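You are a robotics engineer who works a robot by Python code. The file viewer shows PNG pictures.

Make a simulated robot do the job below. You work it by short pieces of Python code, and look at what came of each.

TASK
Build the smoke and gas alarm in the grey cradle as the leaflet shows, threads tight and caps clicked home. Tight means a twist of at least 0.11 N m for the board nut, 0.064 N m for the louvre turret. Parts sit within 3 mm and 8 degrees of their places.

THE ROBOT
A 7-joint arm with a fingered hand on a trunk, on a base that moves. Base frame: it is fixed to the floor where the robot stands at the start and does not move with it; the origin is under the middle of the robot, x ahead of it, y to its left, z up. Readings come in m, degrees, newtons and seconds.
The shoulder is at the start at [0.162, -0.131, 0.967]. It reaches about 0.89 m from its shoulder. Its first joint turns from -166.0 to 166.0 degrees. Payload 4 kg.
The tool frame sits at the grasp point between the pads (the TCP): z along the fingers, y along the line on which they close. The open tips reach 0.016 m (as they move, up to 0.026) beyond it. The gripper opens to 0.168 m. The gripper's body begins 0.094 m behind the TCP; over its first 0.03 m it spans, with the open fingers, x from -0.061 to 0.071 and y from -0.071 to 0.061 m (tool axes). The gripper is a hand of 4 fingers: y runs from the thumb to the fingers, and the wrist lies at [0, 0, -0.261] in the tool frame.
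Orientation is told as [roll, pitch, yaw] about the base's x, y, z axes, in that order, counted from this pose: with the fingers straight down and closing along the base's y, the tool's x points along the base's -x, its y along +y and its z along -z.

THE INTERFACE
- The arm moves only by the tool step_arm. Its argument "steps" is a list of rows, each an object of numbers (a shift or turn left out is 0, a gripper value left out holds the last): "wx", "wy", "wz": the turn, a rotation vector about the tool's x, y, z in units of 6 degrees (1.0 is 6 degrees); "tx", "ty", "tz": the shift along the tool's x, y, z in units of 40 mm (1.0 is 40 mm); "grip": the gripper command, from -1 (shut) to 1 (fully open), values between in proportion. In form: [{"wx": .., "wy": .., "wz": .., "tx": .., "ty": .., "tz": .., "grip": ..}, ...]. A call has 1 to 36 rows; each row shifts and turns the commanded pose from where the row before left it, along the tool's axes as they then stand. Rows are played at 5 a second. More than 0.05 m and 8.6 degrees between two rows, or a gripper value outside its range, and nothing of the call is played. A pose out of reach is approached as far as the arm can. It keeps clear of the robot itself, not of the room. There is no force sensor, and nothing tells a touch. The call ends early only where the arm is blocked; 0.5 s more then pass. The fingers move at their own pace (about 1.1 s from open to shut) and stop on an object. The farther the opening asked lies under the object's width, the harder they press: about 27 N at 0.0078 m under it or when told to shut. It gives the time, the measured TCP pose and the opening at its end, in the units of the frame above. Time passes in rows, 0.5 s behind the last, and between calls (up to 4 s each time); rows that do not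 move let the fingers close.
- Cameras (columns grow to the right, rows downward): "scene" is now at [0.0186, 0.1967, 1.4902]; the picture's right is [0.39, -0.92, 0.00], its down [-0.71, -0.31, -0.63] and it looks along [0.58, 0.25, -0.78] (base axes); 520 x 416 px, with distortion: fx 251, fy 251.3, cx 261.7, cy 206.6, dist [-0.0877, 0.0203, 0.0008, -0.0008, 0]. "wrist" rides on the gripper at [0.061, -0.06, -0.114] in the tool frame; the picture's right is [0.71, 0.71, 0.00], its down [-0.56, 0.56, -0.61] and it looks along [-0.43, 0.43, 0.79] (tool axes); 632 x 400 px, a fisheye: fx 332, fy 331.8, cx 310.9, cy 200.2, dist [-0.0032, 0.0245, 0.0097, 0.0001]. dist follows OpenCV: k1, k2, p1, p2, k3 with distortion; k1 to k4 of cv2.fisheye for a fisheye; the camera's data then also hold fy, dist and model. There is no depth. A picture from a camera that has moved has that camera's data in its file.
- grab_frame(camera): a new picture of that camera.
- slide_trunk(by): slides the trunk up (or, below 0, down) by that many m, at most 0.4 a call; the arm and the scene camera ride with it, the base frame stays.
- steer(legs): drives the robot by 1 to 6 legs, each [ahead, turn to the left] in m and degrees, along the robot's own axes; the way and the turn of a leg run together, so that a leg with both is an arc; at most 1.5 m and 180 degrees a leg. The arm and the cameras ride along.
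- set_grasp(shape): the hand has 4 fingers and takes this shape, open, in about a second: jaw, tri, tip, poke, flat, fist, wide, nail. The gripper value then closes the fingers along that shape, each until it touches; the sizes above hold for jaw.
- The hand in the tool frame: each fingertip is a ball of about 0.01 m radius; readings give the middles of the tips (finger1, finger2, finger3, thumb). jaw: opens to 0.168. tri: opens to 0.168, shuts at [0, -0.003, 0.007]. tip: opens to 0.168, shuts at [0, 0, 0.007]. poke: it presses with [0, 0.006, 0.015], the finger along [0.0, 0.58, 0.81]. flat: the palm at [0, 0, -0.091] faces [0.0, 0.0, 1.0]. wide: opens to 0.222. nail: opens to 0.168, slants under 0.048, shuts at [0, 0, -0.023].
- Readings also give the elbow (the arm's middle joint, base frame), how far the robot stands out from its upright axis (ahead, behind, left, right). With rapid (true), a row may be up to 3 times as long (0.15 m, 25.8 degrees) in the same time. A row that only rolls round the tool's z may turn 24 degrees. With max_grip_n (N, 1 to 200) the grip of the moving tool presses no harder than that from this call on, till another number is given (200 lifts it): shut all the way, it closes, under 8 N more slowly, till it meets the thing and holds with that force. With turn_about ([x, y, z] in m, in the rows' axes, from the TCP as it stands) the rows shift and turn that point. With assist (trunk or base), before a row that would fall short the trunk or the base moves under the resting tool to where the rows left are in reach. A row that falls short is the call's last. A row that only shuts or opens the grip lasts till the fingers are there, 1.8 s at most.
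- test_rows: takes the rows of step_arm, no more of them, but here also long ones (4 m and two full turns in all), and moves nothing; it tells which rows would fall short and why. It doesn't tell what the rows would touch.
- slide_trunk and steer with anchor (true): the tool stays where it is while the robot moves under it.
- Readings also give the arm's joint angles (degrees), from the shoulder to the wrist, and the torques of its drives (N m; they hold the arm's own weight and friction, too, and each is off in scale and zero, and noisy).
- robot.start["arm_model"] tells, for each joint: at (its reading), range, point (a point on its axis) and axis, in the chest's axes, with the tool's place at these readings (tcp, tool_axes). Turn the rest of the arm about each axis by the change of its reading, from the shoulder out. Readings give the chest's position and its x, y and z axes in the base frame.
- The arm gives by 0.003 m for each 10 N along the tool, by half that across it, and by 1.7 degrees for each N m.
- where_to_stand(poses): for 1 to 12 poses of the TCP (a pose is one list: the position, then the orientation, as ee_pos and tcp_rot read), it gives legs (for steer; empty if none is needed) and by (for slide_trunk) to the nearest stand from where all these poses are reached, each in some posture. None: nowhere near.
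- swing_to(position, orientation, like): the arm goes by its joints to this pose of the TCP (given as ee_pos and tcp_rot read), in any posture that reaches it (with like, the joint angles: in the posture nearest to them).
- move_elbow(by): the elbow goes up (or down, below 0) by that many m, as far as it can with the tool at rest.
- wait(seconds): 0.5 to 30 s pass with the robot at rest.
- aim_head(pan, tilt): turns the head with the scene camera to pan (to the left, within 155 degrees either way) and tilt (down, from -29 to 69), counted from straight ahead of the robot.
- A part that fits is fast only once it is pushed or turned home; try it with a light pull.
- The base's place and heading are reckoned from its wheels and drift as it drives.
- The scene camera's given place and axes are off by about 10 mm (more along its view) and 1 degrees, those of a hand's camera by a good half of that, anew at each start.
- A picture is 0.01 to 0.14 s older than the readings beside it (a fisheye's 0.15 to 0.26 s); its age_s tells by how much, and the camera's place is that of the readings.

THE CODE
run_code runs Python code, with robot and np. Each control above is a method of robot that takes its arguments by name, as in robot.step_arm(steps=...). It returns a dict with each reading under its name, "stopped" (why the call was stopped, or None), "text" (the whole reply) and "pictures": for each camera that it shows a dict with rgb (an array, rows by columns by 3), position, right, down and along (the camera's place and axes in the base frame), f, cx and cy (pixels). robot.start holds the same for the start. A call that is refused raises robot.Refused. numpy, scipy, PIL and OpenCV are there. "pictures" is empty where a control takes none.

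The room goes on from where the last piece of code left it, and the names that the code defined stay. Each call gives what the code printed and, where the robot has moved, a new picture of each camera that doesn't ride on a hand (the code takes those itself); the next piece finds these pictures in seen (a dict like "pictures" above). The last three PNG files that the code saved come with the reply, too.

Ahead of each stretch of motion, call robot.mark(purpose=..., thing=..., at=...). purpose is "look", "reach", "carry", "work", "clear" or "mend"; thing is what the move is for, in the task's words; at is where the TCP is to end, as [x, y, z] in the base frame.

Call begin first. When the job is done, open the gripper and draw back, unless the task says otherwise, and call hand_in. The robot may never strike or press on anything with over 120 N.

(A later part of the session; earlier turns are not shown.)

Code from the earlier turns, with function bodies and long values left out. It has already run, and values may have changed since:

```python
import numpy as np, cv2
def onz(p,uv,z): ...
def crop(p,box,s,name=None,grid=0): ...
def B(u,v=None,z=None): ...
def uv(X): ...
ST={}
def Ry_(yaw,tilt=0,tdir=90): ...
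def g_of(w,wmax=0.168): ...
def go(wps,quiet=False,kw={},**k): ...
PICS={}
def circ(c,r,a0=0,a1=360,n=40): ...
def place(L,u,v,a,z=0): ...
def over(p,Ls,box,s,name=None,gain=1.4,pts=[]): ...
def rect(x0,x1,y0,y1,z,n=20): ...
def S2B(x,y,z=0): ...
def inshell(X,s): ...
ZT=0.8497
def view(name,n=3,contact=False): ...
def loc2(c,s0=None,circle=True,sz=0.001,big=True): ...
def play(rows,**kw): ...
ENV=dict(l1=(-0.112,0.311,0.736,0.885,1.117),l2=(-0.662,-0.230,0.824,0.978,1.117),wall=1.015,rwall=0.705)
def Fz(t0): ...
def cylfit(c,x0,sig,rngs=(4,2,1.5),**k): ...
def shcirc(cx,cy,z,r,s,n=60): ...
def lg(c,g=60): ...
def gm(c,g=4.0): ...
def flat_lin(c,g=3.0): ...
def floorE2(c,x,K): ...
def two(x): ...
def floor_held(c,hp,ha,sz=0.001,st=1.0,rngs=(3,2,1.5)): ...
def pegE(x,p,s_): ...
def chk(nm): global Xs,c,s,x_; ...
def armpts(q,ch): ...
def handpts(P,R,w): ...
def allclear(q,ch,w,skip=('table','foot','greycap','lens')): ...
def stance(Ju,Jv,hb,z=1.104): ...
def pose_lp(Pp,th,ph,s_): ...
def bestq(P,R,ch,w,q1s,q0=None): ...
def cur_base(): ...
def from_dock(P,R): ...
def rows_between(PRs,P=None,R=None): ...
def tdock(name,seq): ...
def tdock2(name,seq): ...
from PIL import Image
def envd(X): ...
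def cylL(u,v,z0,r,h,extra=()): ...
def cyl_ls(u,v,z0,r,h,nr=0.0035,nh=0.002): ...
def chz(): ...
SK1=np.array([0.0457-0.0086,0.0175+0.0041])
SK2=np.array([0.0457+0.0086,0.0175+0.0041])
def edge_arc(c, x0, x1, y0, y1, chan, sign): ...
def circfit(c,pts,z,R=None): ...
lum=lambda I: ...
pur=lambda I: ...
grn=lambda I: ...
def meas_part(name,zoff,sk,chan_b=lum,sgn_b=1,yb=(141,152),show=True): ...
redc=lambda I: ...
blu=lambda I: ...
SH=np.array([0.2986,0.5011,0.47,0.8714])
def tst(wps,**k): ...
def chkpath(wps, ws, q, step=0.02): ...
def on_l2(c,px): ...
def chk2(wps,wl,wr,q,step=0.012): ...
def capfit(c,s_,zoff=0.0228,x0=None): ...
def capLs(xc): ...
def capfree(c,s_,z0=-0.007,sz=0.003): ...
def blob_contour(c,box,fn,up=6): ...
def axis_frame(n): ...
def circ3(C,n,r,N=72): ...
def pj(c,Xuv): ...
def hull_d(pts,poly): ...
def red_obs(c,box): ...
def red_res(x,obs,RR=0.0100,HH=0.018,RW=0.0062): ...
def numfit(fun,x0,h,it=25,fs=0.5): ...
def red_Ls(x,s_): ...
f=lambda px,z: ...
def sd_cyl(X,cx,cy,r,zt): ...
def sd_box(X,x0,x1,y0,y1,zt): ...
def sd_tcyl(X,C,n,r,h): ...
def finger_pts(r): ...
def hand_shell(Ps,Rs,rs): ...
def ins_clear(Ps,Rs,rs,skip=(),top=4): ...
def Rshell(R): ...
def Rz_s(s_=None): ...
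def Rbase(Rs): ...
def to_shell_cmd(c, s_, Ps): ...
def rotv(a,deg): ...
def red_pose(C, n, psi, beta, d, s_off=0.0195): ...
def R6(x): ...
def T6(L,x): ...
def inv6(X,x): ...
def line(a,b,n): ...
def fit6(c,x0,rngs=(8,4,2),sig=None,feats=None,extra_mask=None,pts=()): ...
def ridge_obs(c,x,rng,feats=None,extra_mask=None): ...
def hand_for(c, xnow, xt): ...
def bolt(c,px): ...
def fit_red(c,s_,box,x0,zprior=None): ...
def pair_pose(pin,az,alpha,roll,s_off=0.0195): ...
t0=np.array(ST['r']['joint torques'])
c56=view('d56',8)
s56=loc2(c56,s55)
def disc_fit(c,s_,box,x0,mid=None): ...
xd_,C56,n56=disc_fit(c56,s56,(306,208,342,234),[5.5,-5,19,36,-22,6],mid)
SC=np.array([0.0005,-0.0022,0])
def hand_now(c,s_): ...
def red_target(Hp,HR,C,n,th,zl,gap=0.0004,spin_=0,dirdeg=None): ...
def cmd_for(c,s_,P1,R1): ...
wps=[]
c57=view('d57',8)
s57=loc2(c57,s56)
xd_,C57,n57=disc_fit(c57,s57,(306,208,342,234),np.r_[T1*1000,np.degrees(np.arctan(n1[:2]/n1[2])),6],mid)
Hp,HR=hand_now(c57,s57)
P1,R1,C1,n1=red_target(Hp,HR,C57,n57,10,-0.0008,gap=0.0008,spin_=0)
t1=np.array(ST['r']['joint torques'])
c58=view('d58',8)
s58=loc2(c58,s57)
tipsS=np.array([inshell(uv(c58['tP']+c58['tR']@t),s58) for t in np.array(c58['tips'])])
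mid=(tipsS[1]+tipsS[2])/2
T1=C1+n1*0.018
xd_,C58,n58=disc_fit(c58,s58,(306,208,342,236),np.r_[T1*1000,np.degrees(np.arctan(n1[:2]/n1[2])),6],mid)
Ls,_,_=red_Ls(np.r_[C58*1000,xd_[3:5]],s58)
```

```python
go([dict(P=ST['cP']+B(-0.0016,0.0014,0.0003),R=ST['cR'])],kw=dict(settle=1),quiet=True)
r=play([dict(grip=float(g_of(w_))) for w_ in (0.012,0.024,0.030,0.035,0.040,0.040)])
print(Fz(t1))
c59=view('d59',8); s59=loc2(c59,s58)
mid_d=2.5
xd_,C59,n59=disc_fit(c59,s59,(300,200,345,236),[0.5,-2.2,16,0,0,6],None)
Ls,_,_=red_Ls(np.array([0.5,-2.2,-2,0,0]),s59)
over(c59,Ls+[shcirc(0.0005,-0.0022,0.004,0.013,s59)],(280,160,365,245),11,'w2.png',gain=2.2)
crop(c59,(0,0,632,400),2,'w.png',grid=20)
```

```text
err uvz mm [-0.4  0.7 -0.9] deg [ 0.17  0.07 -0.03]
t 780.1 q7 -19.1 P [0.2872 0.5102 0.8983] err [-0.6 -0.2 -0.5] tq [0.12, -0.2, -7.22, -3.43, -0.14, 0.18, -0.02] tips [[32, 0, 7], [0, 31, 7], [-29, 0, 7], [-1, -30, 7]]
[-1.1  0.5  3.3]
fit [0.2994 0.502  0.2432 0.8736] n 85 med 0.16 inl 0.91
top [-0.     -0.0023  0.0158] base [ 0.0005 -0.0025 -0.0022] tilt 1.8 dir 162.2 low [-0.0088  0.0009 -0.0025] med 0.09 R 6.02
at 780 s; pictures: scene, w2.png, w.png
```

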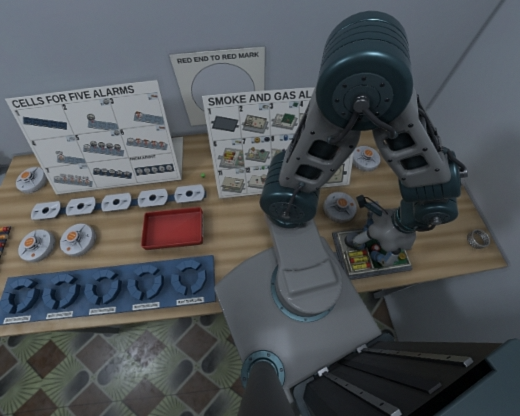

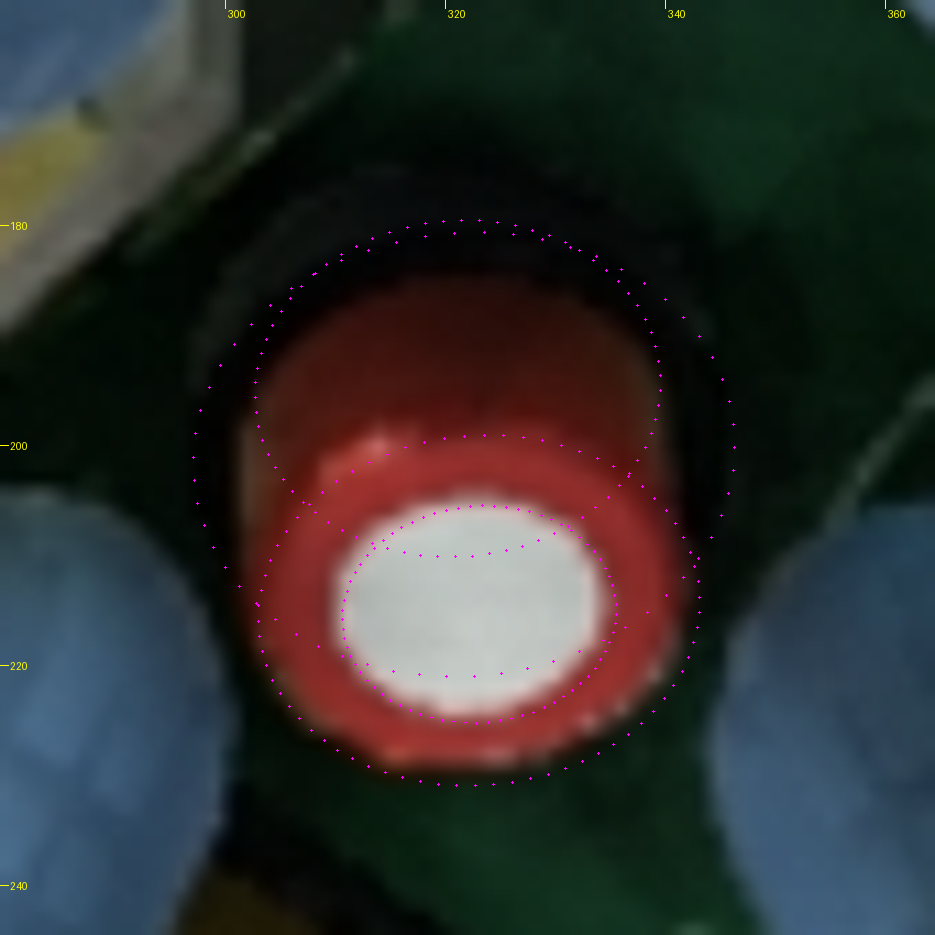

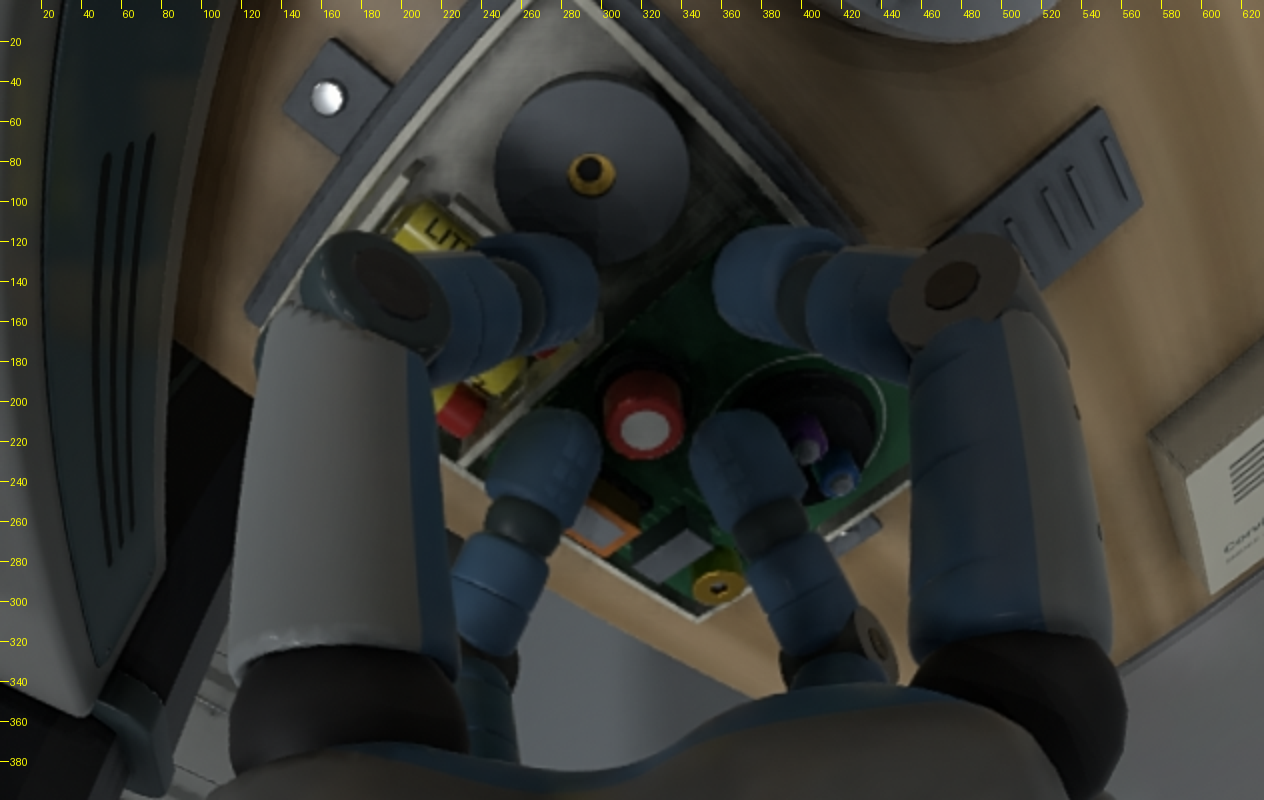

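```python
R225=Ry_(225)
tipoff=uv(R225@np.array([0,0.009,0]))   # finger 2 over the sensor
Ppr=B(S2B(0.0005,-0.0024,0.016+0.0015+0.019))-B(tipoff)
robot.mark(purpose="mend",thing="red sensor",at=list(map(float,Ppr)))
go([dict(P=ST['cP']+np.array([0,0,0.02]),R=ST['cR']),dict(P=Ppr+np.array([0,0,0.011]),R=R225,g=-1)],step=0.01,blend=0.003,kw=dict(settle=4,max_grip_n=200))
t0=np.array(ST['r']['joint torques'])
c60=view('d60',4); s60=loc2(c60,s59)
tipsS=np.array([inshell(uv(c60['tP']+c60['tR']@t),s60) for t in np.array(c60['tips'])]); print(np.round(tipsS,4),np.round(c60['tips'],4))
```

```text
t 782.6 uvz [0.2898 0.4994 0.9169] rot [-0.2, 0.3, -135.0] w 0.0 jaw stop None
  q [10.5, 117.0, 0.3, 138.2, -0.3, 41.9, -19.5] tq [-0.04, -0.19, -7.48, -4.26, 0.04, 0.03, 0.01] chestz 1.1073 base [0.0957 0.3656] 62.7
  err uvz mm [-0.3  0.7 -2. ] deg [0.3 0.2 0. ]
fit [0.2985 0.5006 0.0912 0.874 ] n 107 med 0.15 inl 0.95
[[-0.0087  0.008   0.0365]
 [-0.0002 -0.0011  0.0365]
 [-0.0088 -0.0106  0.0367]
 [-0.0184 -0.0001  0.037 ]] [[ 0.009   0.0004  0.0077]
 [-0.0001  0.0089  0.0077]
 [-0.0096  0.0004  0.0075]
 [ 0.0009 -0.0093  0.0072]]
at 783 s; pictures: scene
```

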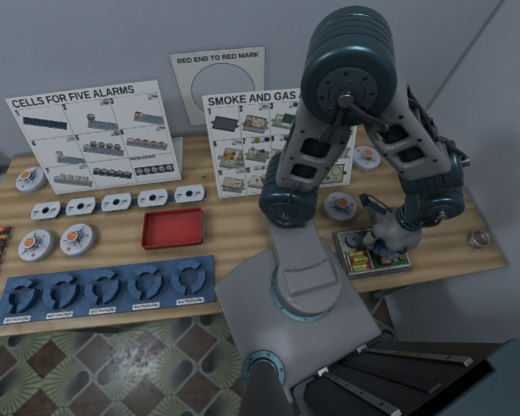

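```python
P0=ST['cP']+B(0.0005,-0.0012,0)
for dz in (0.012,0.0175):
    go([dict(P=P0-np.array([0,0,dz]),R=R225)],step=0.004,kw=dict(settle=1),quiet=True)
    print(np.round(uv(ST['P']),4),Fz(t0))
go([dict(P=P0-np.array([0,0,0.005]),R=R225)],step=0.006,kw=dict(settle=1),quiet=True)
c61=view('d61',3); s61=loc2(c61,SH); print(np.round(c61['tips'],4),Fz(t0))
crop(c61,(0,0,632,400),2,'w.png',grid=20)
```

```text
err uvz mm [-0.8  1.5 -1.3] deg [ 0.2  0.2 -0.1]
[0.2898 0.499  0.9056] [-1.4  0.6  8.1]
  err uvz mm [ 0.5 -0.3  4.2] deg [ 0.2 -0.2  0.1]
[0.2911 0.4972 0.9056] [-0.7  1.9 20.9]
  err uvz mm [-1.1  1.3 -2.4] deg [0.3 0.2 0.1]
fit [0.2983 0.5015 0.1864 0.8721] n 105 med 0.14 inl 0.98
[[ 0.009   0.0004  0.0077]
 [-0.0005  0.009   0.0077]
 [-0.0096  0.0004  0.0075]
 [ 0.0002 -0.0079  0.0069]] [ 0.3 -0.3 -1.3]
at 786 s; pictures: scene, w.png
```

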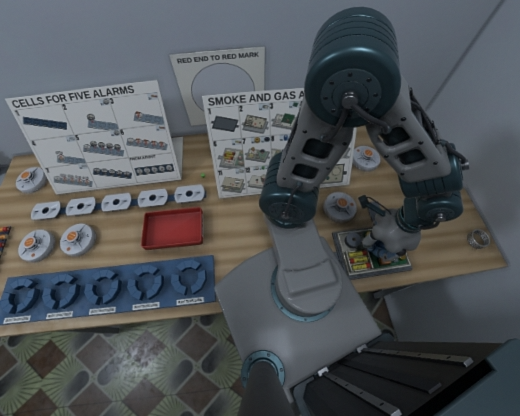

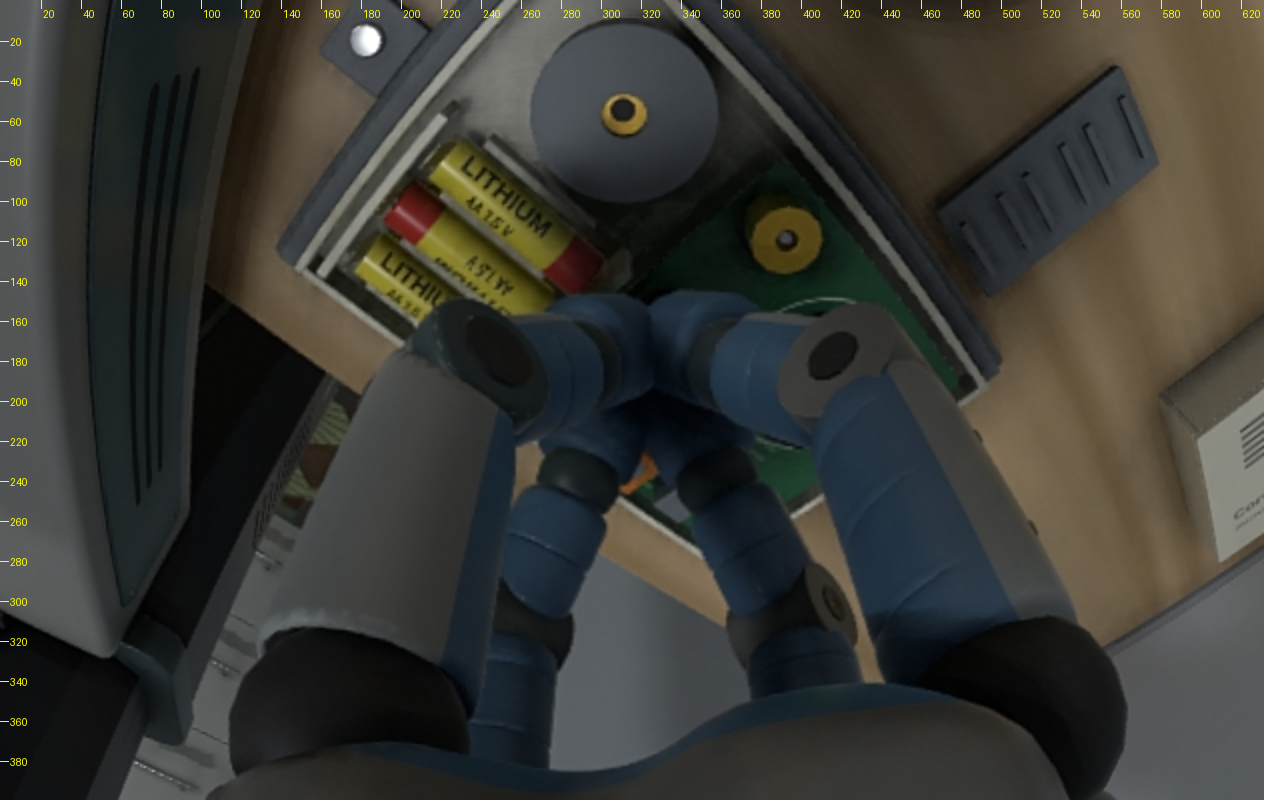

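```python
robot.mark(purpose="reach",thing="black cap",at=list(map(float,B(0.63,0.90,0.875))))
r=play([dict(grip=float(g_of(0.03)))])
go([dict(P=ST['cP']+np.array([0,0,0.025]),R=R225),dict(P=B(0.335,0.515,0.985),R=Ry_(265),g=g_of(0.064))],step=0.03,kw=dict(settle=2))
c62=view('d62',8); s62=loc2(c62,SH); x62=fit6(c62,[SH[0],SH[1],SH[3],0,0,SH[2]],rngs=(4,2,2))
Ls,_,_=red_Ls(np.array([0.5,-2.2,-2,0,0]),s62)
for SKx in (SK1,SK2):
    sk=place(np.array([[SKx[0],SKx[1],0.0073]]),*s62)[0]; Ls+=[circ(sk+[0,0,0.008],0.0056)]
Ls+=[shcirc(0.0457,0.0175,0.0073,0.0202,s62),place(rect(0.0025,0.0285,-0.047,-0.030,0.012),*s62)]
over(c62,Ls,(200,0,400,180),6,'w2.png',gain=1.8)
crop(c62,(0,0,632,400),2,'w.png',grid=20)
```

```text
t 787.4 q7 -20.0 P [0.2895 0.4989 0.9114] err [-1.1  1.4 -2.5] tq [0.33, -0.09, -7.48, -4.13, 0.01, 0.05, 0.0] tips [[24, 0, 8], [-1, 24, 7], [-23, 1, 7], [0, -24, 5]]
t 789.8 uvz [0.3346 0.5168 0.9833] rot [-0.3, 0.2, -95.0] w 0.064 jaw stop None
  q [9.1, 111.8, -0.2, 122.9, 0.3, 57.5, -53.2] tq [-0.03, -0.07, -8.96, -5.08, -0.02, -0.04, 0.02] chestz 1.1058 base [0.0957 0.3656] 62.7
  err uvz mm [-0.4  1.8 -1.7] deg [-0.04  0.36  0.  ]
fit [0.2985 0.5018 0.3695 0.8724] n 180 med 0.24 inl 0.95
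fit6 [0.2981 0.5018 0.8731] [ 0.06 -0.19  0.51] n 104 med 0.22
at 790 s; pictures: scene, w2.png, w.png
```

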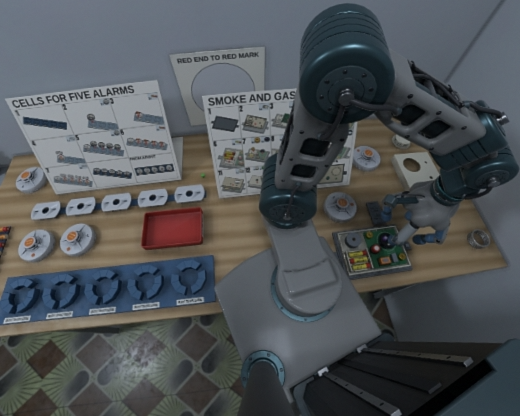

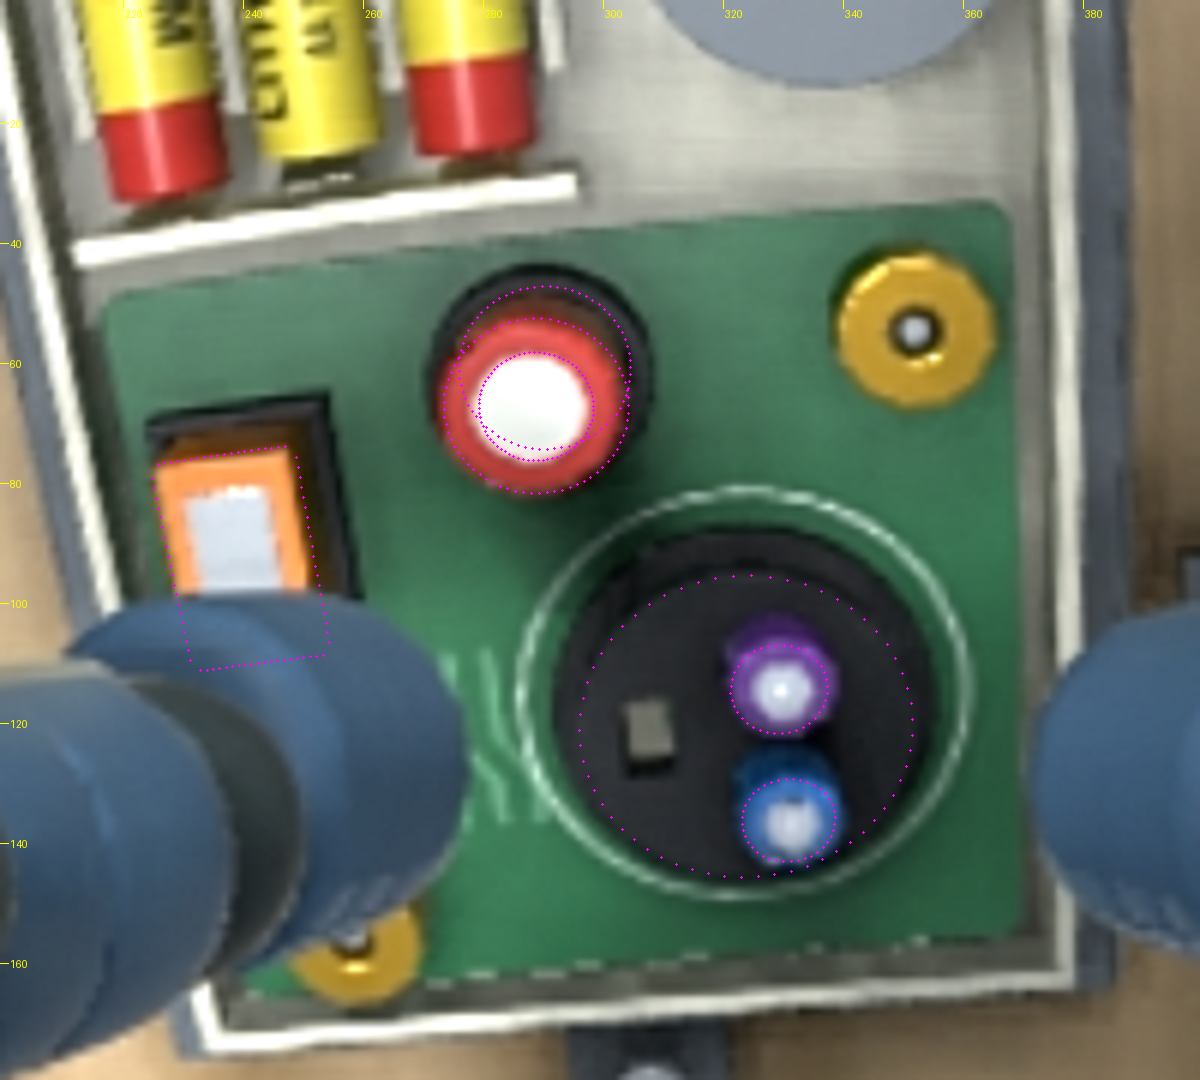

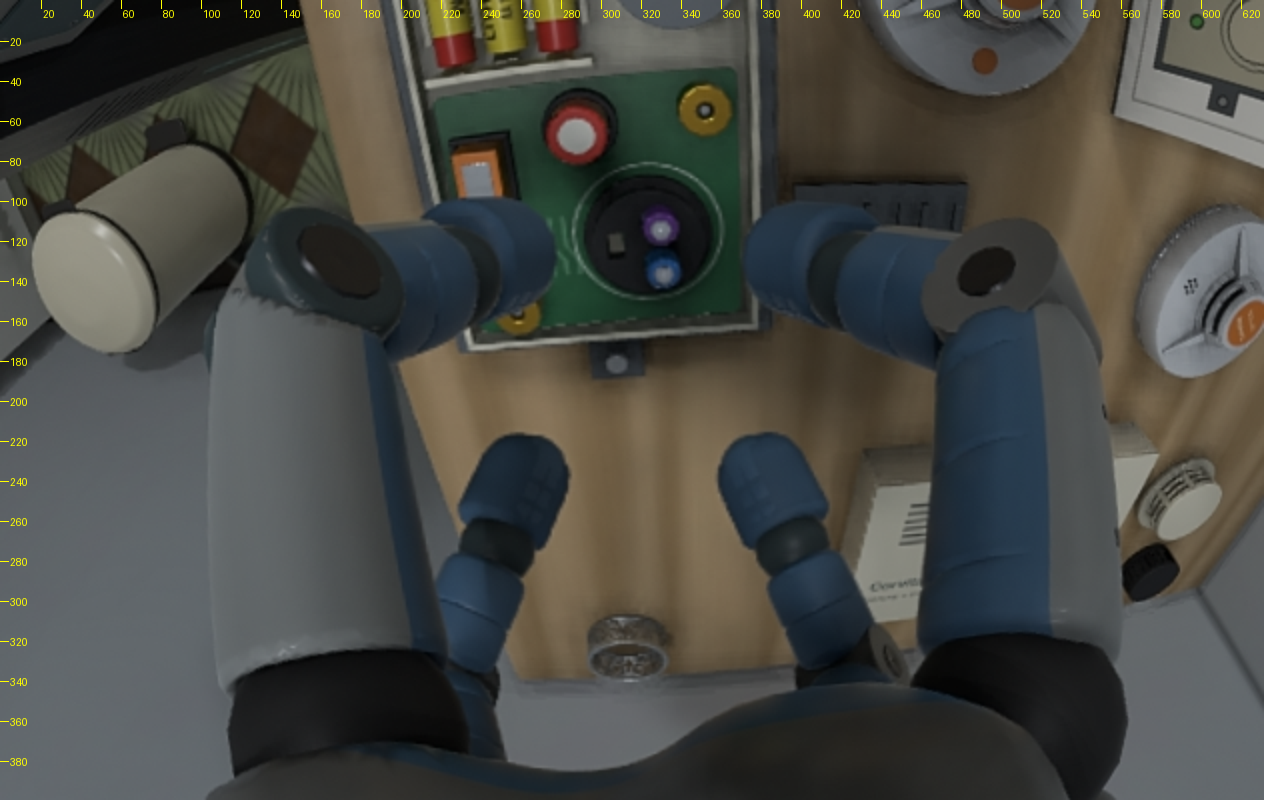

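```python
SH=np.array([0.2985,0.5012,0.35,0.872])
for k in ('leaf1','leaf2'):
    p_=PICS[k]; print(k,type(p_), list(p_.keys()) if hasattr(p_,'keys') else '')
import glob,os
print(sorted(glob.glob('*.png'))[:80])
p1=PICS['leaf1']; p2=PICS['leaf2']
g1=p1 if 'rgb' in p1 else p1[list(p1.keys())[0]]; g2=p2 if 'rgb' in p2 else p2[list(p2.keys())[0]]
Image.fromarray(np.clip(g1['rgb'],0,255).astype(np.uint8)).resize((1264,800),Image.BICUBIC).save('w.png')
Image.fromarray(np.clip(g2['rgb'],0,255).astype(np.uint8)).resize((1264,800),Image.BICUBIC).save('w2.png')
```

```text
leaf1 <class 'dict'> ['position', 'right', 'down', 'along', 'f', 'cx', 'cy', 'fy', 'dist', 'model', 'age_s', 'rgb', 'P', 'R', 'tips', 'r', 'mask']
leaf2 <class 'dict'> ['position', 'right', 'down', 'along', 'f', 'cx', 'cy', 'fy', 'dist', 'model', 'age_s', 'rgb', 'P', 'R', 'tips', 'r', 'mask']
['a.png', 'b.png', 'c.png', 's.png', 's0.png', 't.png', 'w.png', 'w0.png', 'w2.png', 'w3.png']
at 790 s; pictures: w.png, w2.png
```

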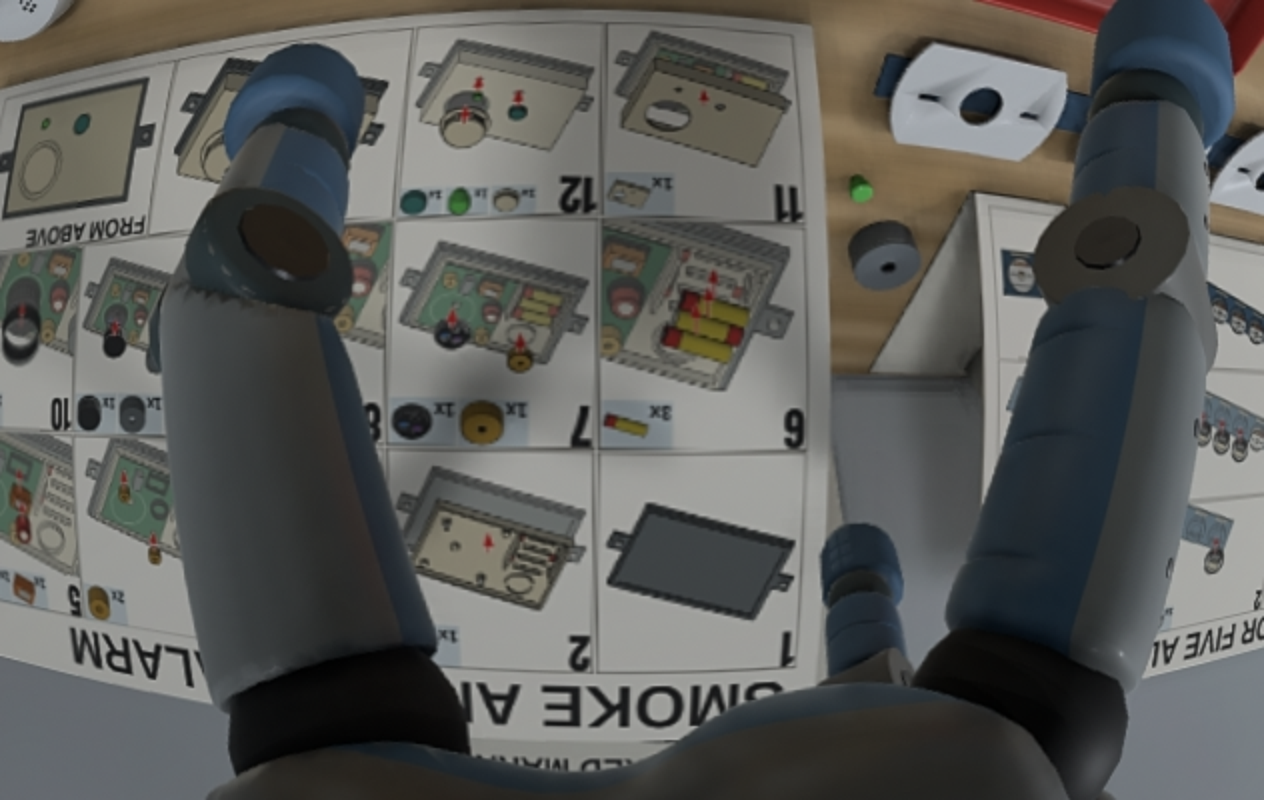

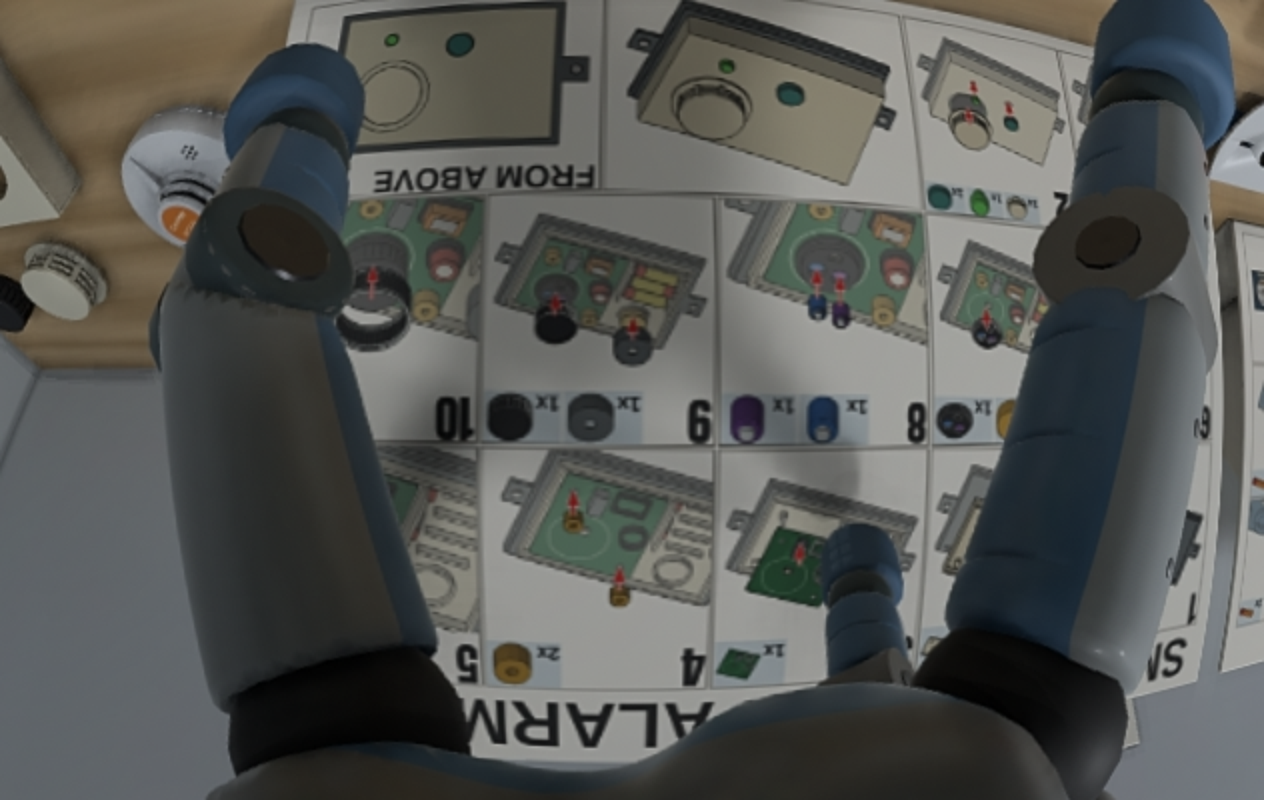

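```python
for tl,td in ((0,40),(4,40),(7,40),(7,20),(10,30)):
    R_=Ry_(270,tl,td)
    print(tl,td,tst([dict(P=B(0.55,0.80,0.98),R=R_),dict(P=B(0.63,0.901,0.92),R=R_),dict(P=B(0.63,0.901,0.873),R=R_)])[1][:200])
```

```text
0 40 would fall short: row 12 (row 12: the arm can't take that pose from this posture; short by 0.028 m and 0.0 degrees; no clear posture reaches the last pose from here; it does with the base 0.1 m ahead 
4 40 would fall short: row 12 (row 12: the arm can't take that pose from this posture; short by 0.004 m and 0.0 degrees; another posture of the arm reaches the last pose; with assist the robot looks for a 
7 40 every row is in reach
fingertips at the last pose, as now bent (base frame): [[1.084, 0.234, 0.863], [1.124, 0.193, 0.868], [1.084, 0.151, 0.863], [1.042, 0.193, 0.859]]
7 20 every row is in reach
fingertips at the last pose, as now bent (base frame): [[1.084, 0.233, 0.861], [1.125, 0.193, 0.867], [1.084, 0.151, 0.865], [1.042, 0.192, 0.859]]
10 30 every row is in reach
fingertips at the last pose, as now bent (base frame): [[1.084, 0.234, 0.862], [1.125, 0.193, 0.87], [1.084, 0.151, 0.865], [1.043, 0.192, 0.857]]
at 790 s; pictures: scene
```

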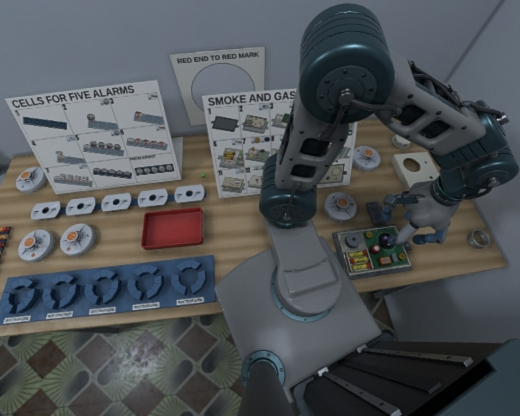

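```python
Rk=Ry_(270,10,25)
go([dict(P=B(0.50,0.72,0.985),R=Ry_(270,7,25))],step=0.04,kw=dict(settle=0))
if chz()>1.102:
    go([dict(P=B(0.595,0.875,0.95),R=Rk)],step=0.035,kw=dict(settle=2))
c63=view('d63',8); print(uv(c63['tP']))
crop(c63,(0,0,632,400),2,'w.png',grid=20)
```

```text
t 791.9 uvz [0.5001 0.7227 0.9823] rot [6.1, -2.4, -90.2] w 0.064 jaw stop None
  q [17.7, 73.2, 24.8, 89.9, -1.4, 58.6, -26.7] tq [-0.51, 0.23, -14.95, -5.52, -0.05, -0.16, 0.0] chestz 1.1058 base [0.0957 0.3656] 62.7
  err uvz mm [ 0.1  2.7 -2.7] deg [-0.35  0.33 -0.08]
t 794.0 uvz [0.5931 0.8758 0.9467] rot [9.3, -3.2, -90.4] w 0.064 jaw stop None
  q [34.9, 39.7, 51.2, 53.5, 3.0, 65.5, -14.4] tq [-0.15, 0.24, -19.55, -5.66, -0.02, -0.26, 0.04] chestz 1.1058 base [0.0957 0.3656] 62.7
  err uvz mm [-1.9  0.8 -3.3] deg [ 0.07  0.22 -0.13]
[0.5927 0.8756 0.9472]
at 794 s; pictures: scene, w.png
```

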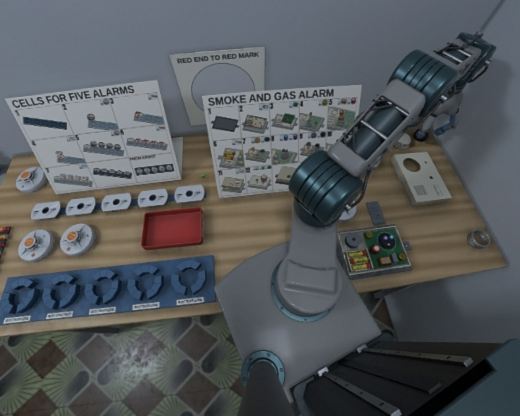

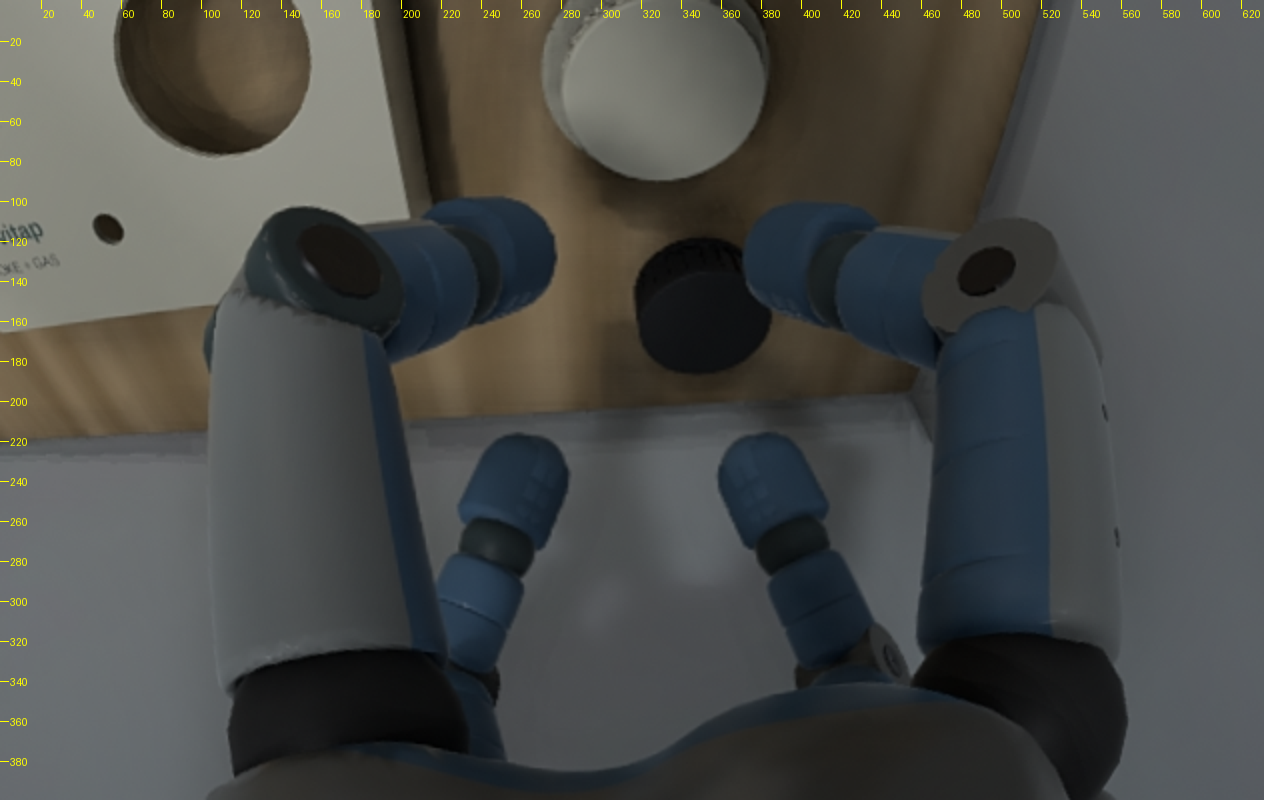

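```python
X=uv(onz(c63,(351,161),ZT+0.02)); print(X)
xk=cylfit(c63,[X[0],X[1],ZT,0.0235,0.02],[0.004,0.004,1e-5,0.002,0.004],rngs=(6,3,2))
xk=xk[0] if isinstance(xk,tuple) else xk
over(c63,[circ(np.array([xk[0],xk[1],ZT]),xk[3]),circ(np.array([xk[0],xk[1],ZT+xk[4]]),xk[3])],(300,105,400,200),10,'w2.png',gain=4)
print('wall',uv(onz(c63,(220,211),ZT)),uv(onz(c63,(440,197),ZT)),uv(onz(c63,(20,219),ZT)))
print('back',uv(onz(c63,(457,193),ZT)),uv(onz(c63,(515,10),ZT)))
crop(c63,(255,0,400,105),7,'w3.png',grid=10)
```

```text
[0.6371 0.9051 0.8697]
fit [0.6379 0.9063 0.8497 0.0243 0.0206] n 65 med 0.15 inl 0.98
wall [0.7044 0.7963 0.8497] [0.7024 1.0022 0.8497] [0.7011 0.556  0.8497]
back [0.6982 1.0196 0.8497] [0.5221 1.0147 0.8497]
at 794 s; pictures: w2.png, w3.png
```

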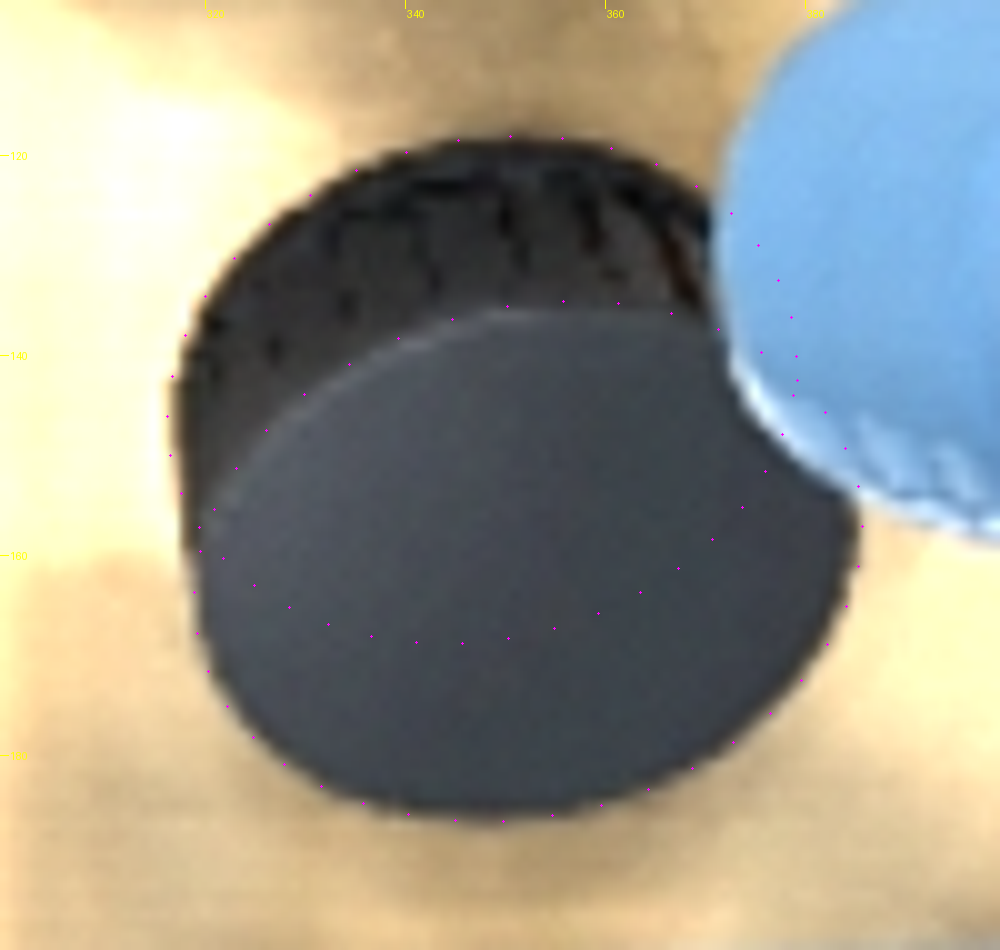

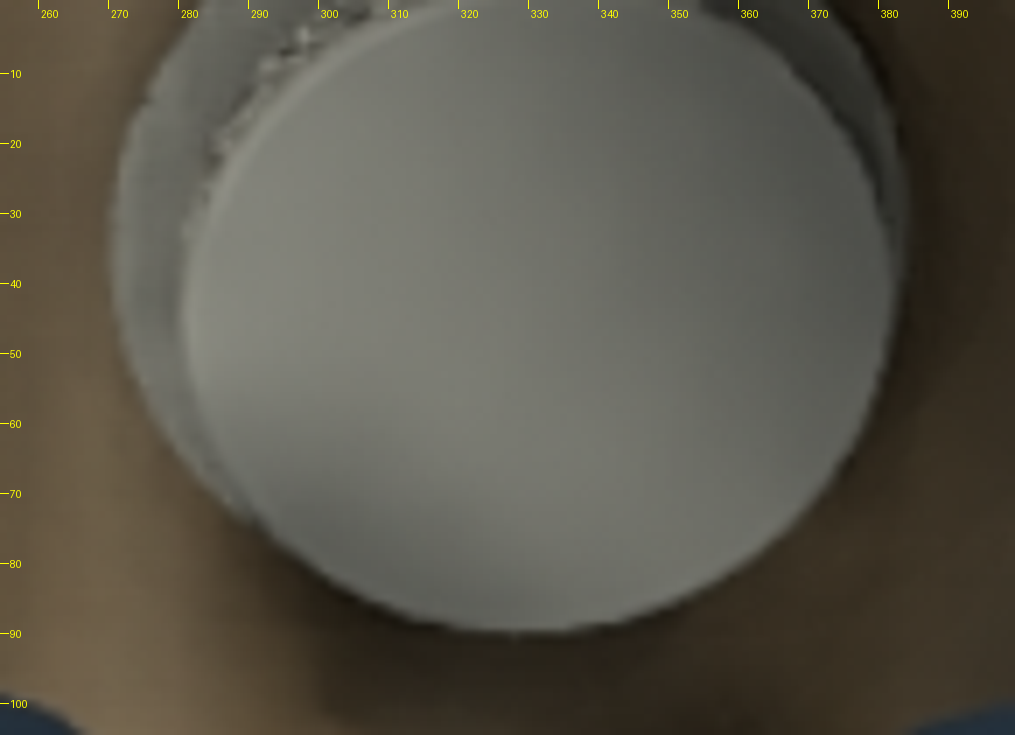

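```python
ENV['rwall']=0.700+0.011
for tl,td in ((6,40),(7,40),(8,40)):
    R_=Ry_(270,tl,td)
    print(tl,td,tst([dict(P=B(0.636,0.905,0.92),R=R_),dict(P=B(0.636,0.905,0.872),R=R_)])[1][:160])
REDC=np.array([0.0005,-0.0022,-0.002]); REDN=np.array([0,0,1.])
for yaw in (265,275,280,285,290,295,300):
    R_=Rshell(Ry_(yaw,8,40+yaw-270))
    print(yaw,ins_clear(np.array([0.0457,0.0175,0.0184])-R_[:,2]*0.0068,R_,[0.038]*4,skip=('purple','blue','floor'),top=3))
```

```text
6 40 every row is in reach
fingertips at the last pose, as now bent (base frame): [[1.091, 0.232, 0.862], [1.132, 0.191, 0.866], [1.091, 0.149, 0.863], [1.049, 0.191
7 40 every row is in reach
fingertips at the last pose, as now bent (base frame): [[1.091, 0.232, 0.862], [1.132, 0.191, 0.867], [1.091, 0.149, 0.863], [1.049, 0.191
8 40 every row is in reach
fingertips at the last pose, as now bent (base frame): [[1.091, 0.232, 0.862], [1.132, 0.191, 0.868], [1.091, 0.149, 0.863], [1.049, 0.191
265 [(-6.1, 'red', 'f3.1'), (-1.4, 'ring', 'f3.0'), (3.8, 'board', 'f3.0')]
275 [(0.5, 'red', 'f3.1'), (2.0, 'ring', 'f3.0'), (3.0, 'nut1', 'f0.0')]
280 [(1.4, 'nut1', 'f0.0'), (3.1, 'brown', 'f3.1'), (3.8, 'board', 'f3.0')]
285 [(0.4, 'nut1', 'f0.0'), (1.4, 'brown', 'f3.1'), (3.8, 'board', 'f3.0')]
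290 [(-0.1, 'nut1', 'f0.0'), (-0.0, 'brown', 'f3.1'), (2.4, 'relay', 'f3.0')]
295 [(-0.8, 'brown', 'f3.1'), (-0.6, 'relay', 'f3.0'), (0.1, 'nut1', 'f0.0')]
300 [(-3.4, 'relay', 'f3.0'), (-0.2, 'brown', 'f3.1'), (0.9, 'nut1', 'f0.0')]
at 794 s; pictures: scene
```

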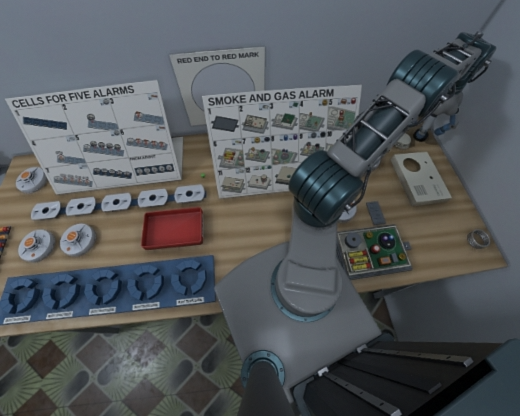

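```python
Rk=Ry_(270,7,40)
def tcp_for(mid,R): return B(mid)-R[:,2]*0.0070
tgt=tcp_for(np.array([0.6365,0.905,ZT+0.0158]),Rk)
Pc=ST['cP']+(tgt-c63['tP'])
go([dict(P=Pc+np.array([0,0,0.045]),R=Rk),dict(P=Pc+np.array([0,0,0.022]),R=Rk)],step=0.02,blend=0.01,kw=dict(settle=2))
t0=np.array(ST['r']['joint torques'])
c64=view('d64',8); print(uv(c64['tP']),allclear(np.array(ST['r']['joint angles']),None,0.064)['rwall'])
xk=cylfit(c64,[xk[0],xk[1],ZT,0.024,0.0205],[0.004,0.004,1e-5,0.001,0.002],rngs=(6,3,2)); xk=xk[0] if isinstance(xk,tuple) else xk
tipsB=np.array([uv(c64['tP']+c64['tR']@t) for t in np.array(c64['tips'])]); print(np.round(tipsB,4),tipsB.mean(0))
over(c64,[circ(np.array([xk[0],xk[1],ZT]),xk[3]),circ(np.array([xk[0],xk[1],ZT+xk[4]]),xk[3])],(255,90,395,230),7,'w2.png',gain=3)
```

```text
t 796.0 uvz [0.6394 0.9024 0.8949] rot [7.0, -0.4, -90.1] w 0.064 jaw stop None
  q [58.0, 12.5, 72.0, 24.9, -2.3, 76.1, -5.2] tq [0.1, 0.27, -21.33, -5.67, -0.07, -0.18, 0.01] chestz 1.1058 base [0.0957 0.3656] 62.7
  err uvz mm [ 1.2 -1.5 -2.4] deg [ 0.17  0.13 -0.06]
[0.6385 0.9031 0.8946] (4.3, 'fing')
fit [0.6375 0.9053 0.8497 0.024  0.0212] n 63 med 0.15 inl 0.97
[[0.6102 0.9329 0.8875]
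 [0.6684 0.9325 0.8927]
 [0.6692 0.8741 0.8878]
 [0.6098 0.8744 0.884 ]] [0.6394 0.9035 0.888 ]
at 796 s; pictures: scene, w2.png
```

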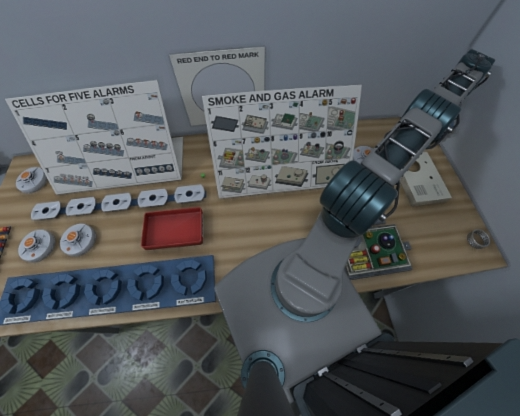

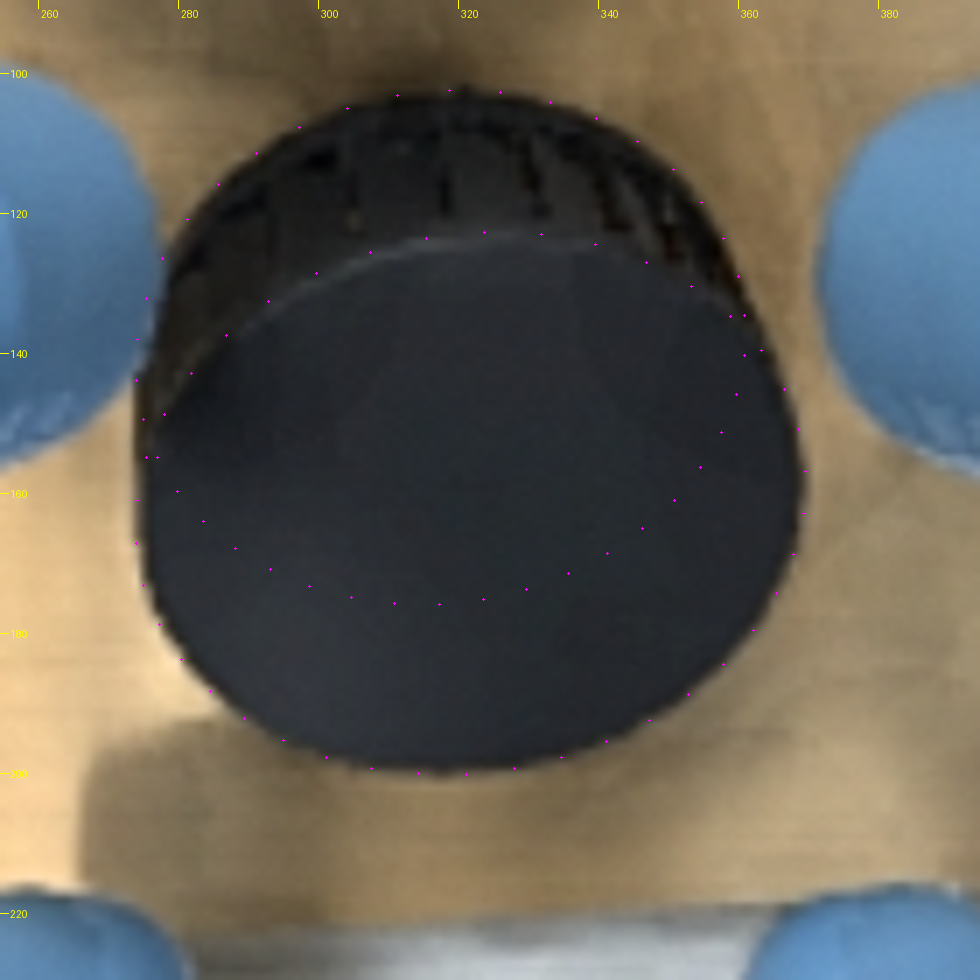

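```python
import inspect
print(ST.keys())
print(uv(ST['cP']), uv(ST['P']), xk)
crop(c64,(0,0,632,400),2,'a.png')
```

```text
dict_keys(['r', 'P', 'R', 'g', 'cP', 'cR', 'halt'])
[0.6381 0.9039 0.8973] [0.6394 0.9024 0.8949] [0.6375 0.9053 0.8497 0.024  0.0212]
at 796 s; pictures: a.png
```

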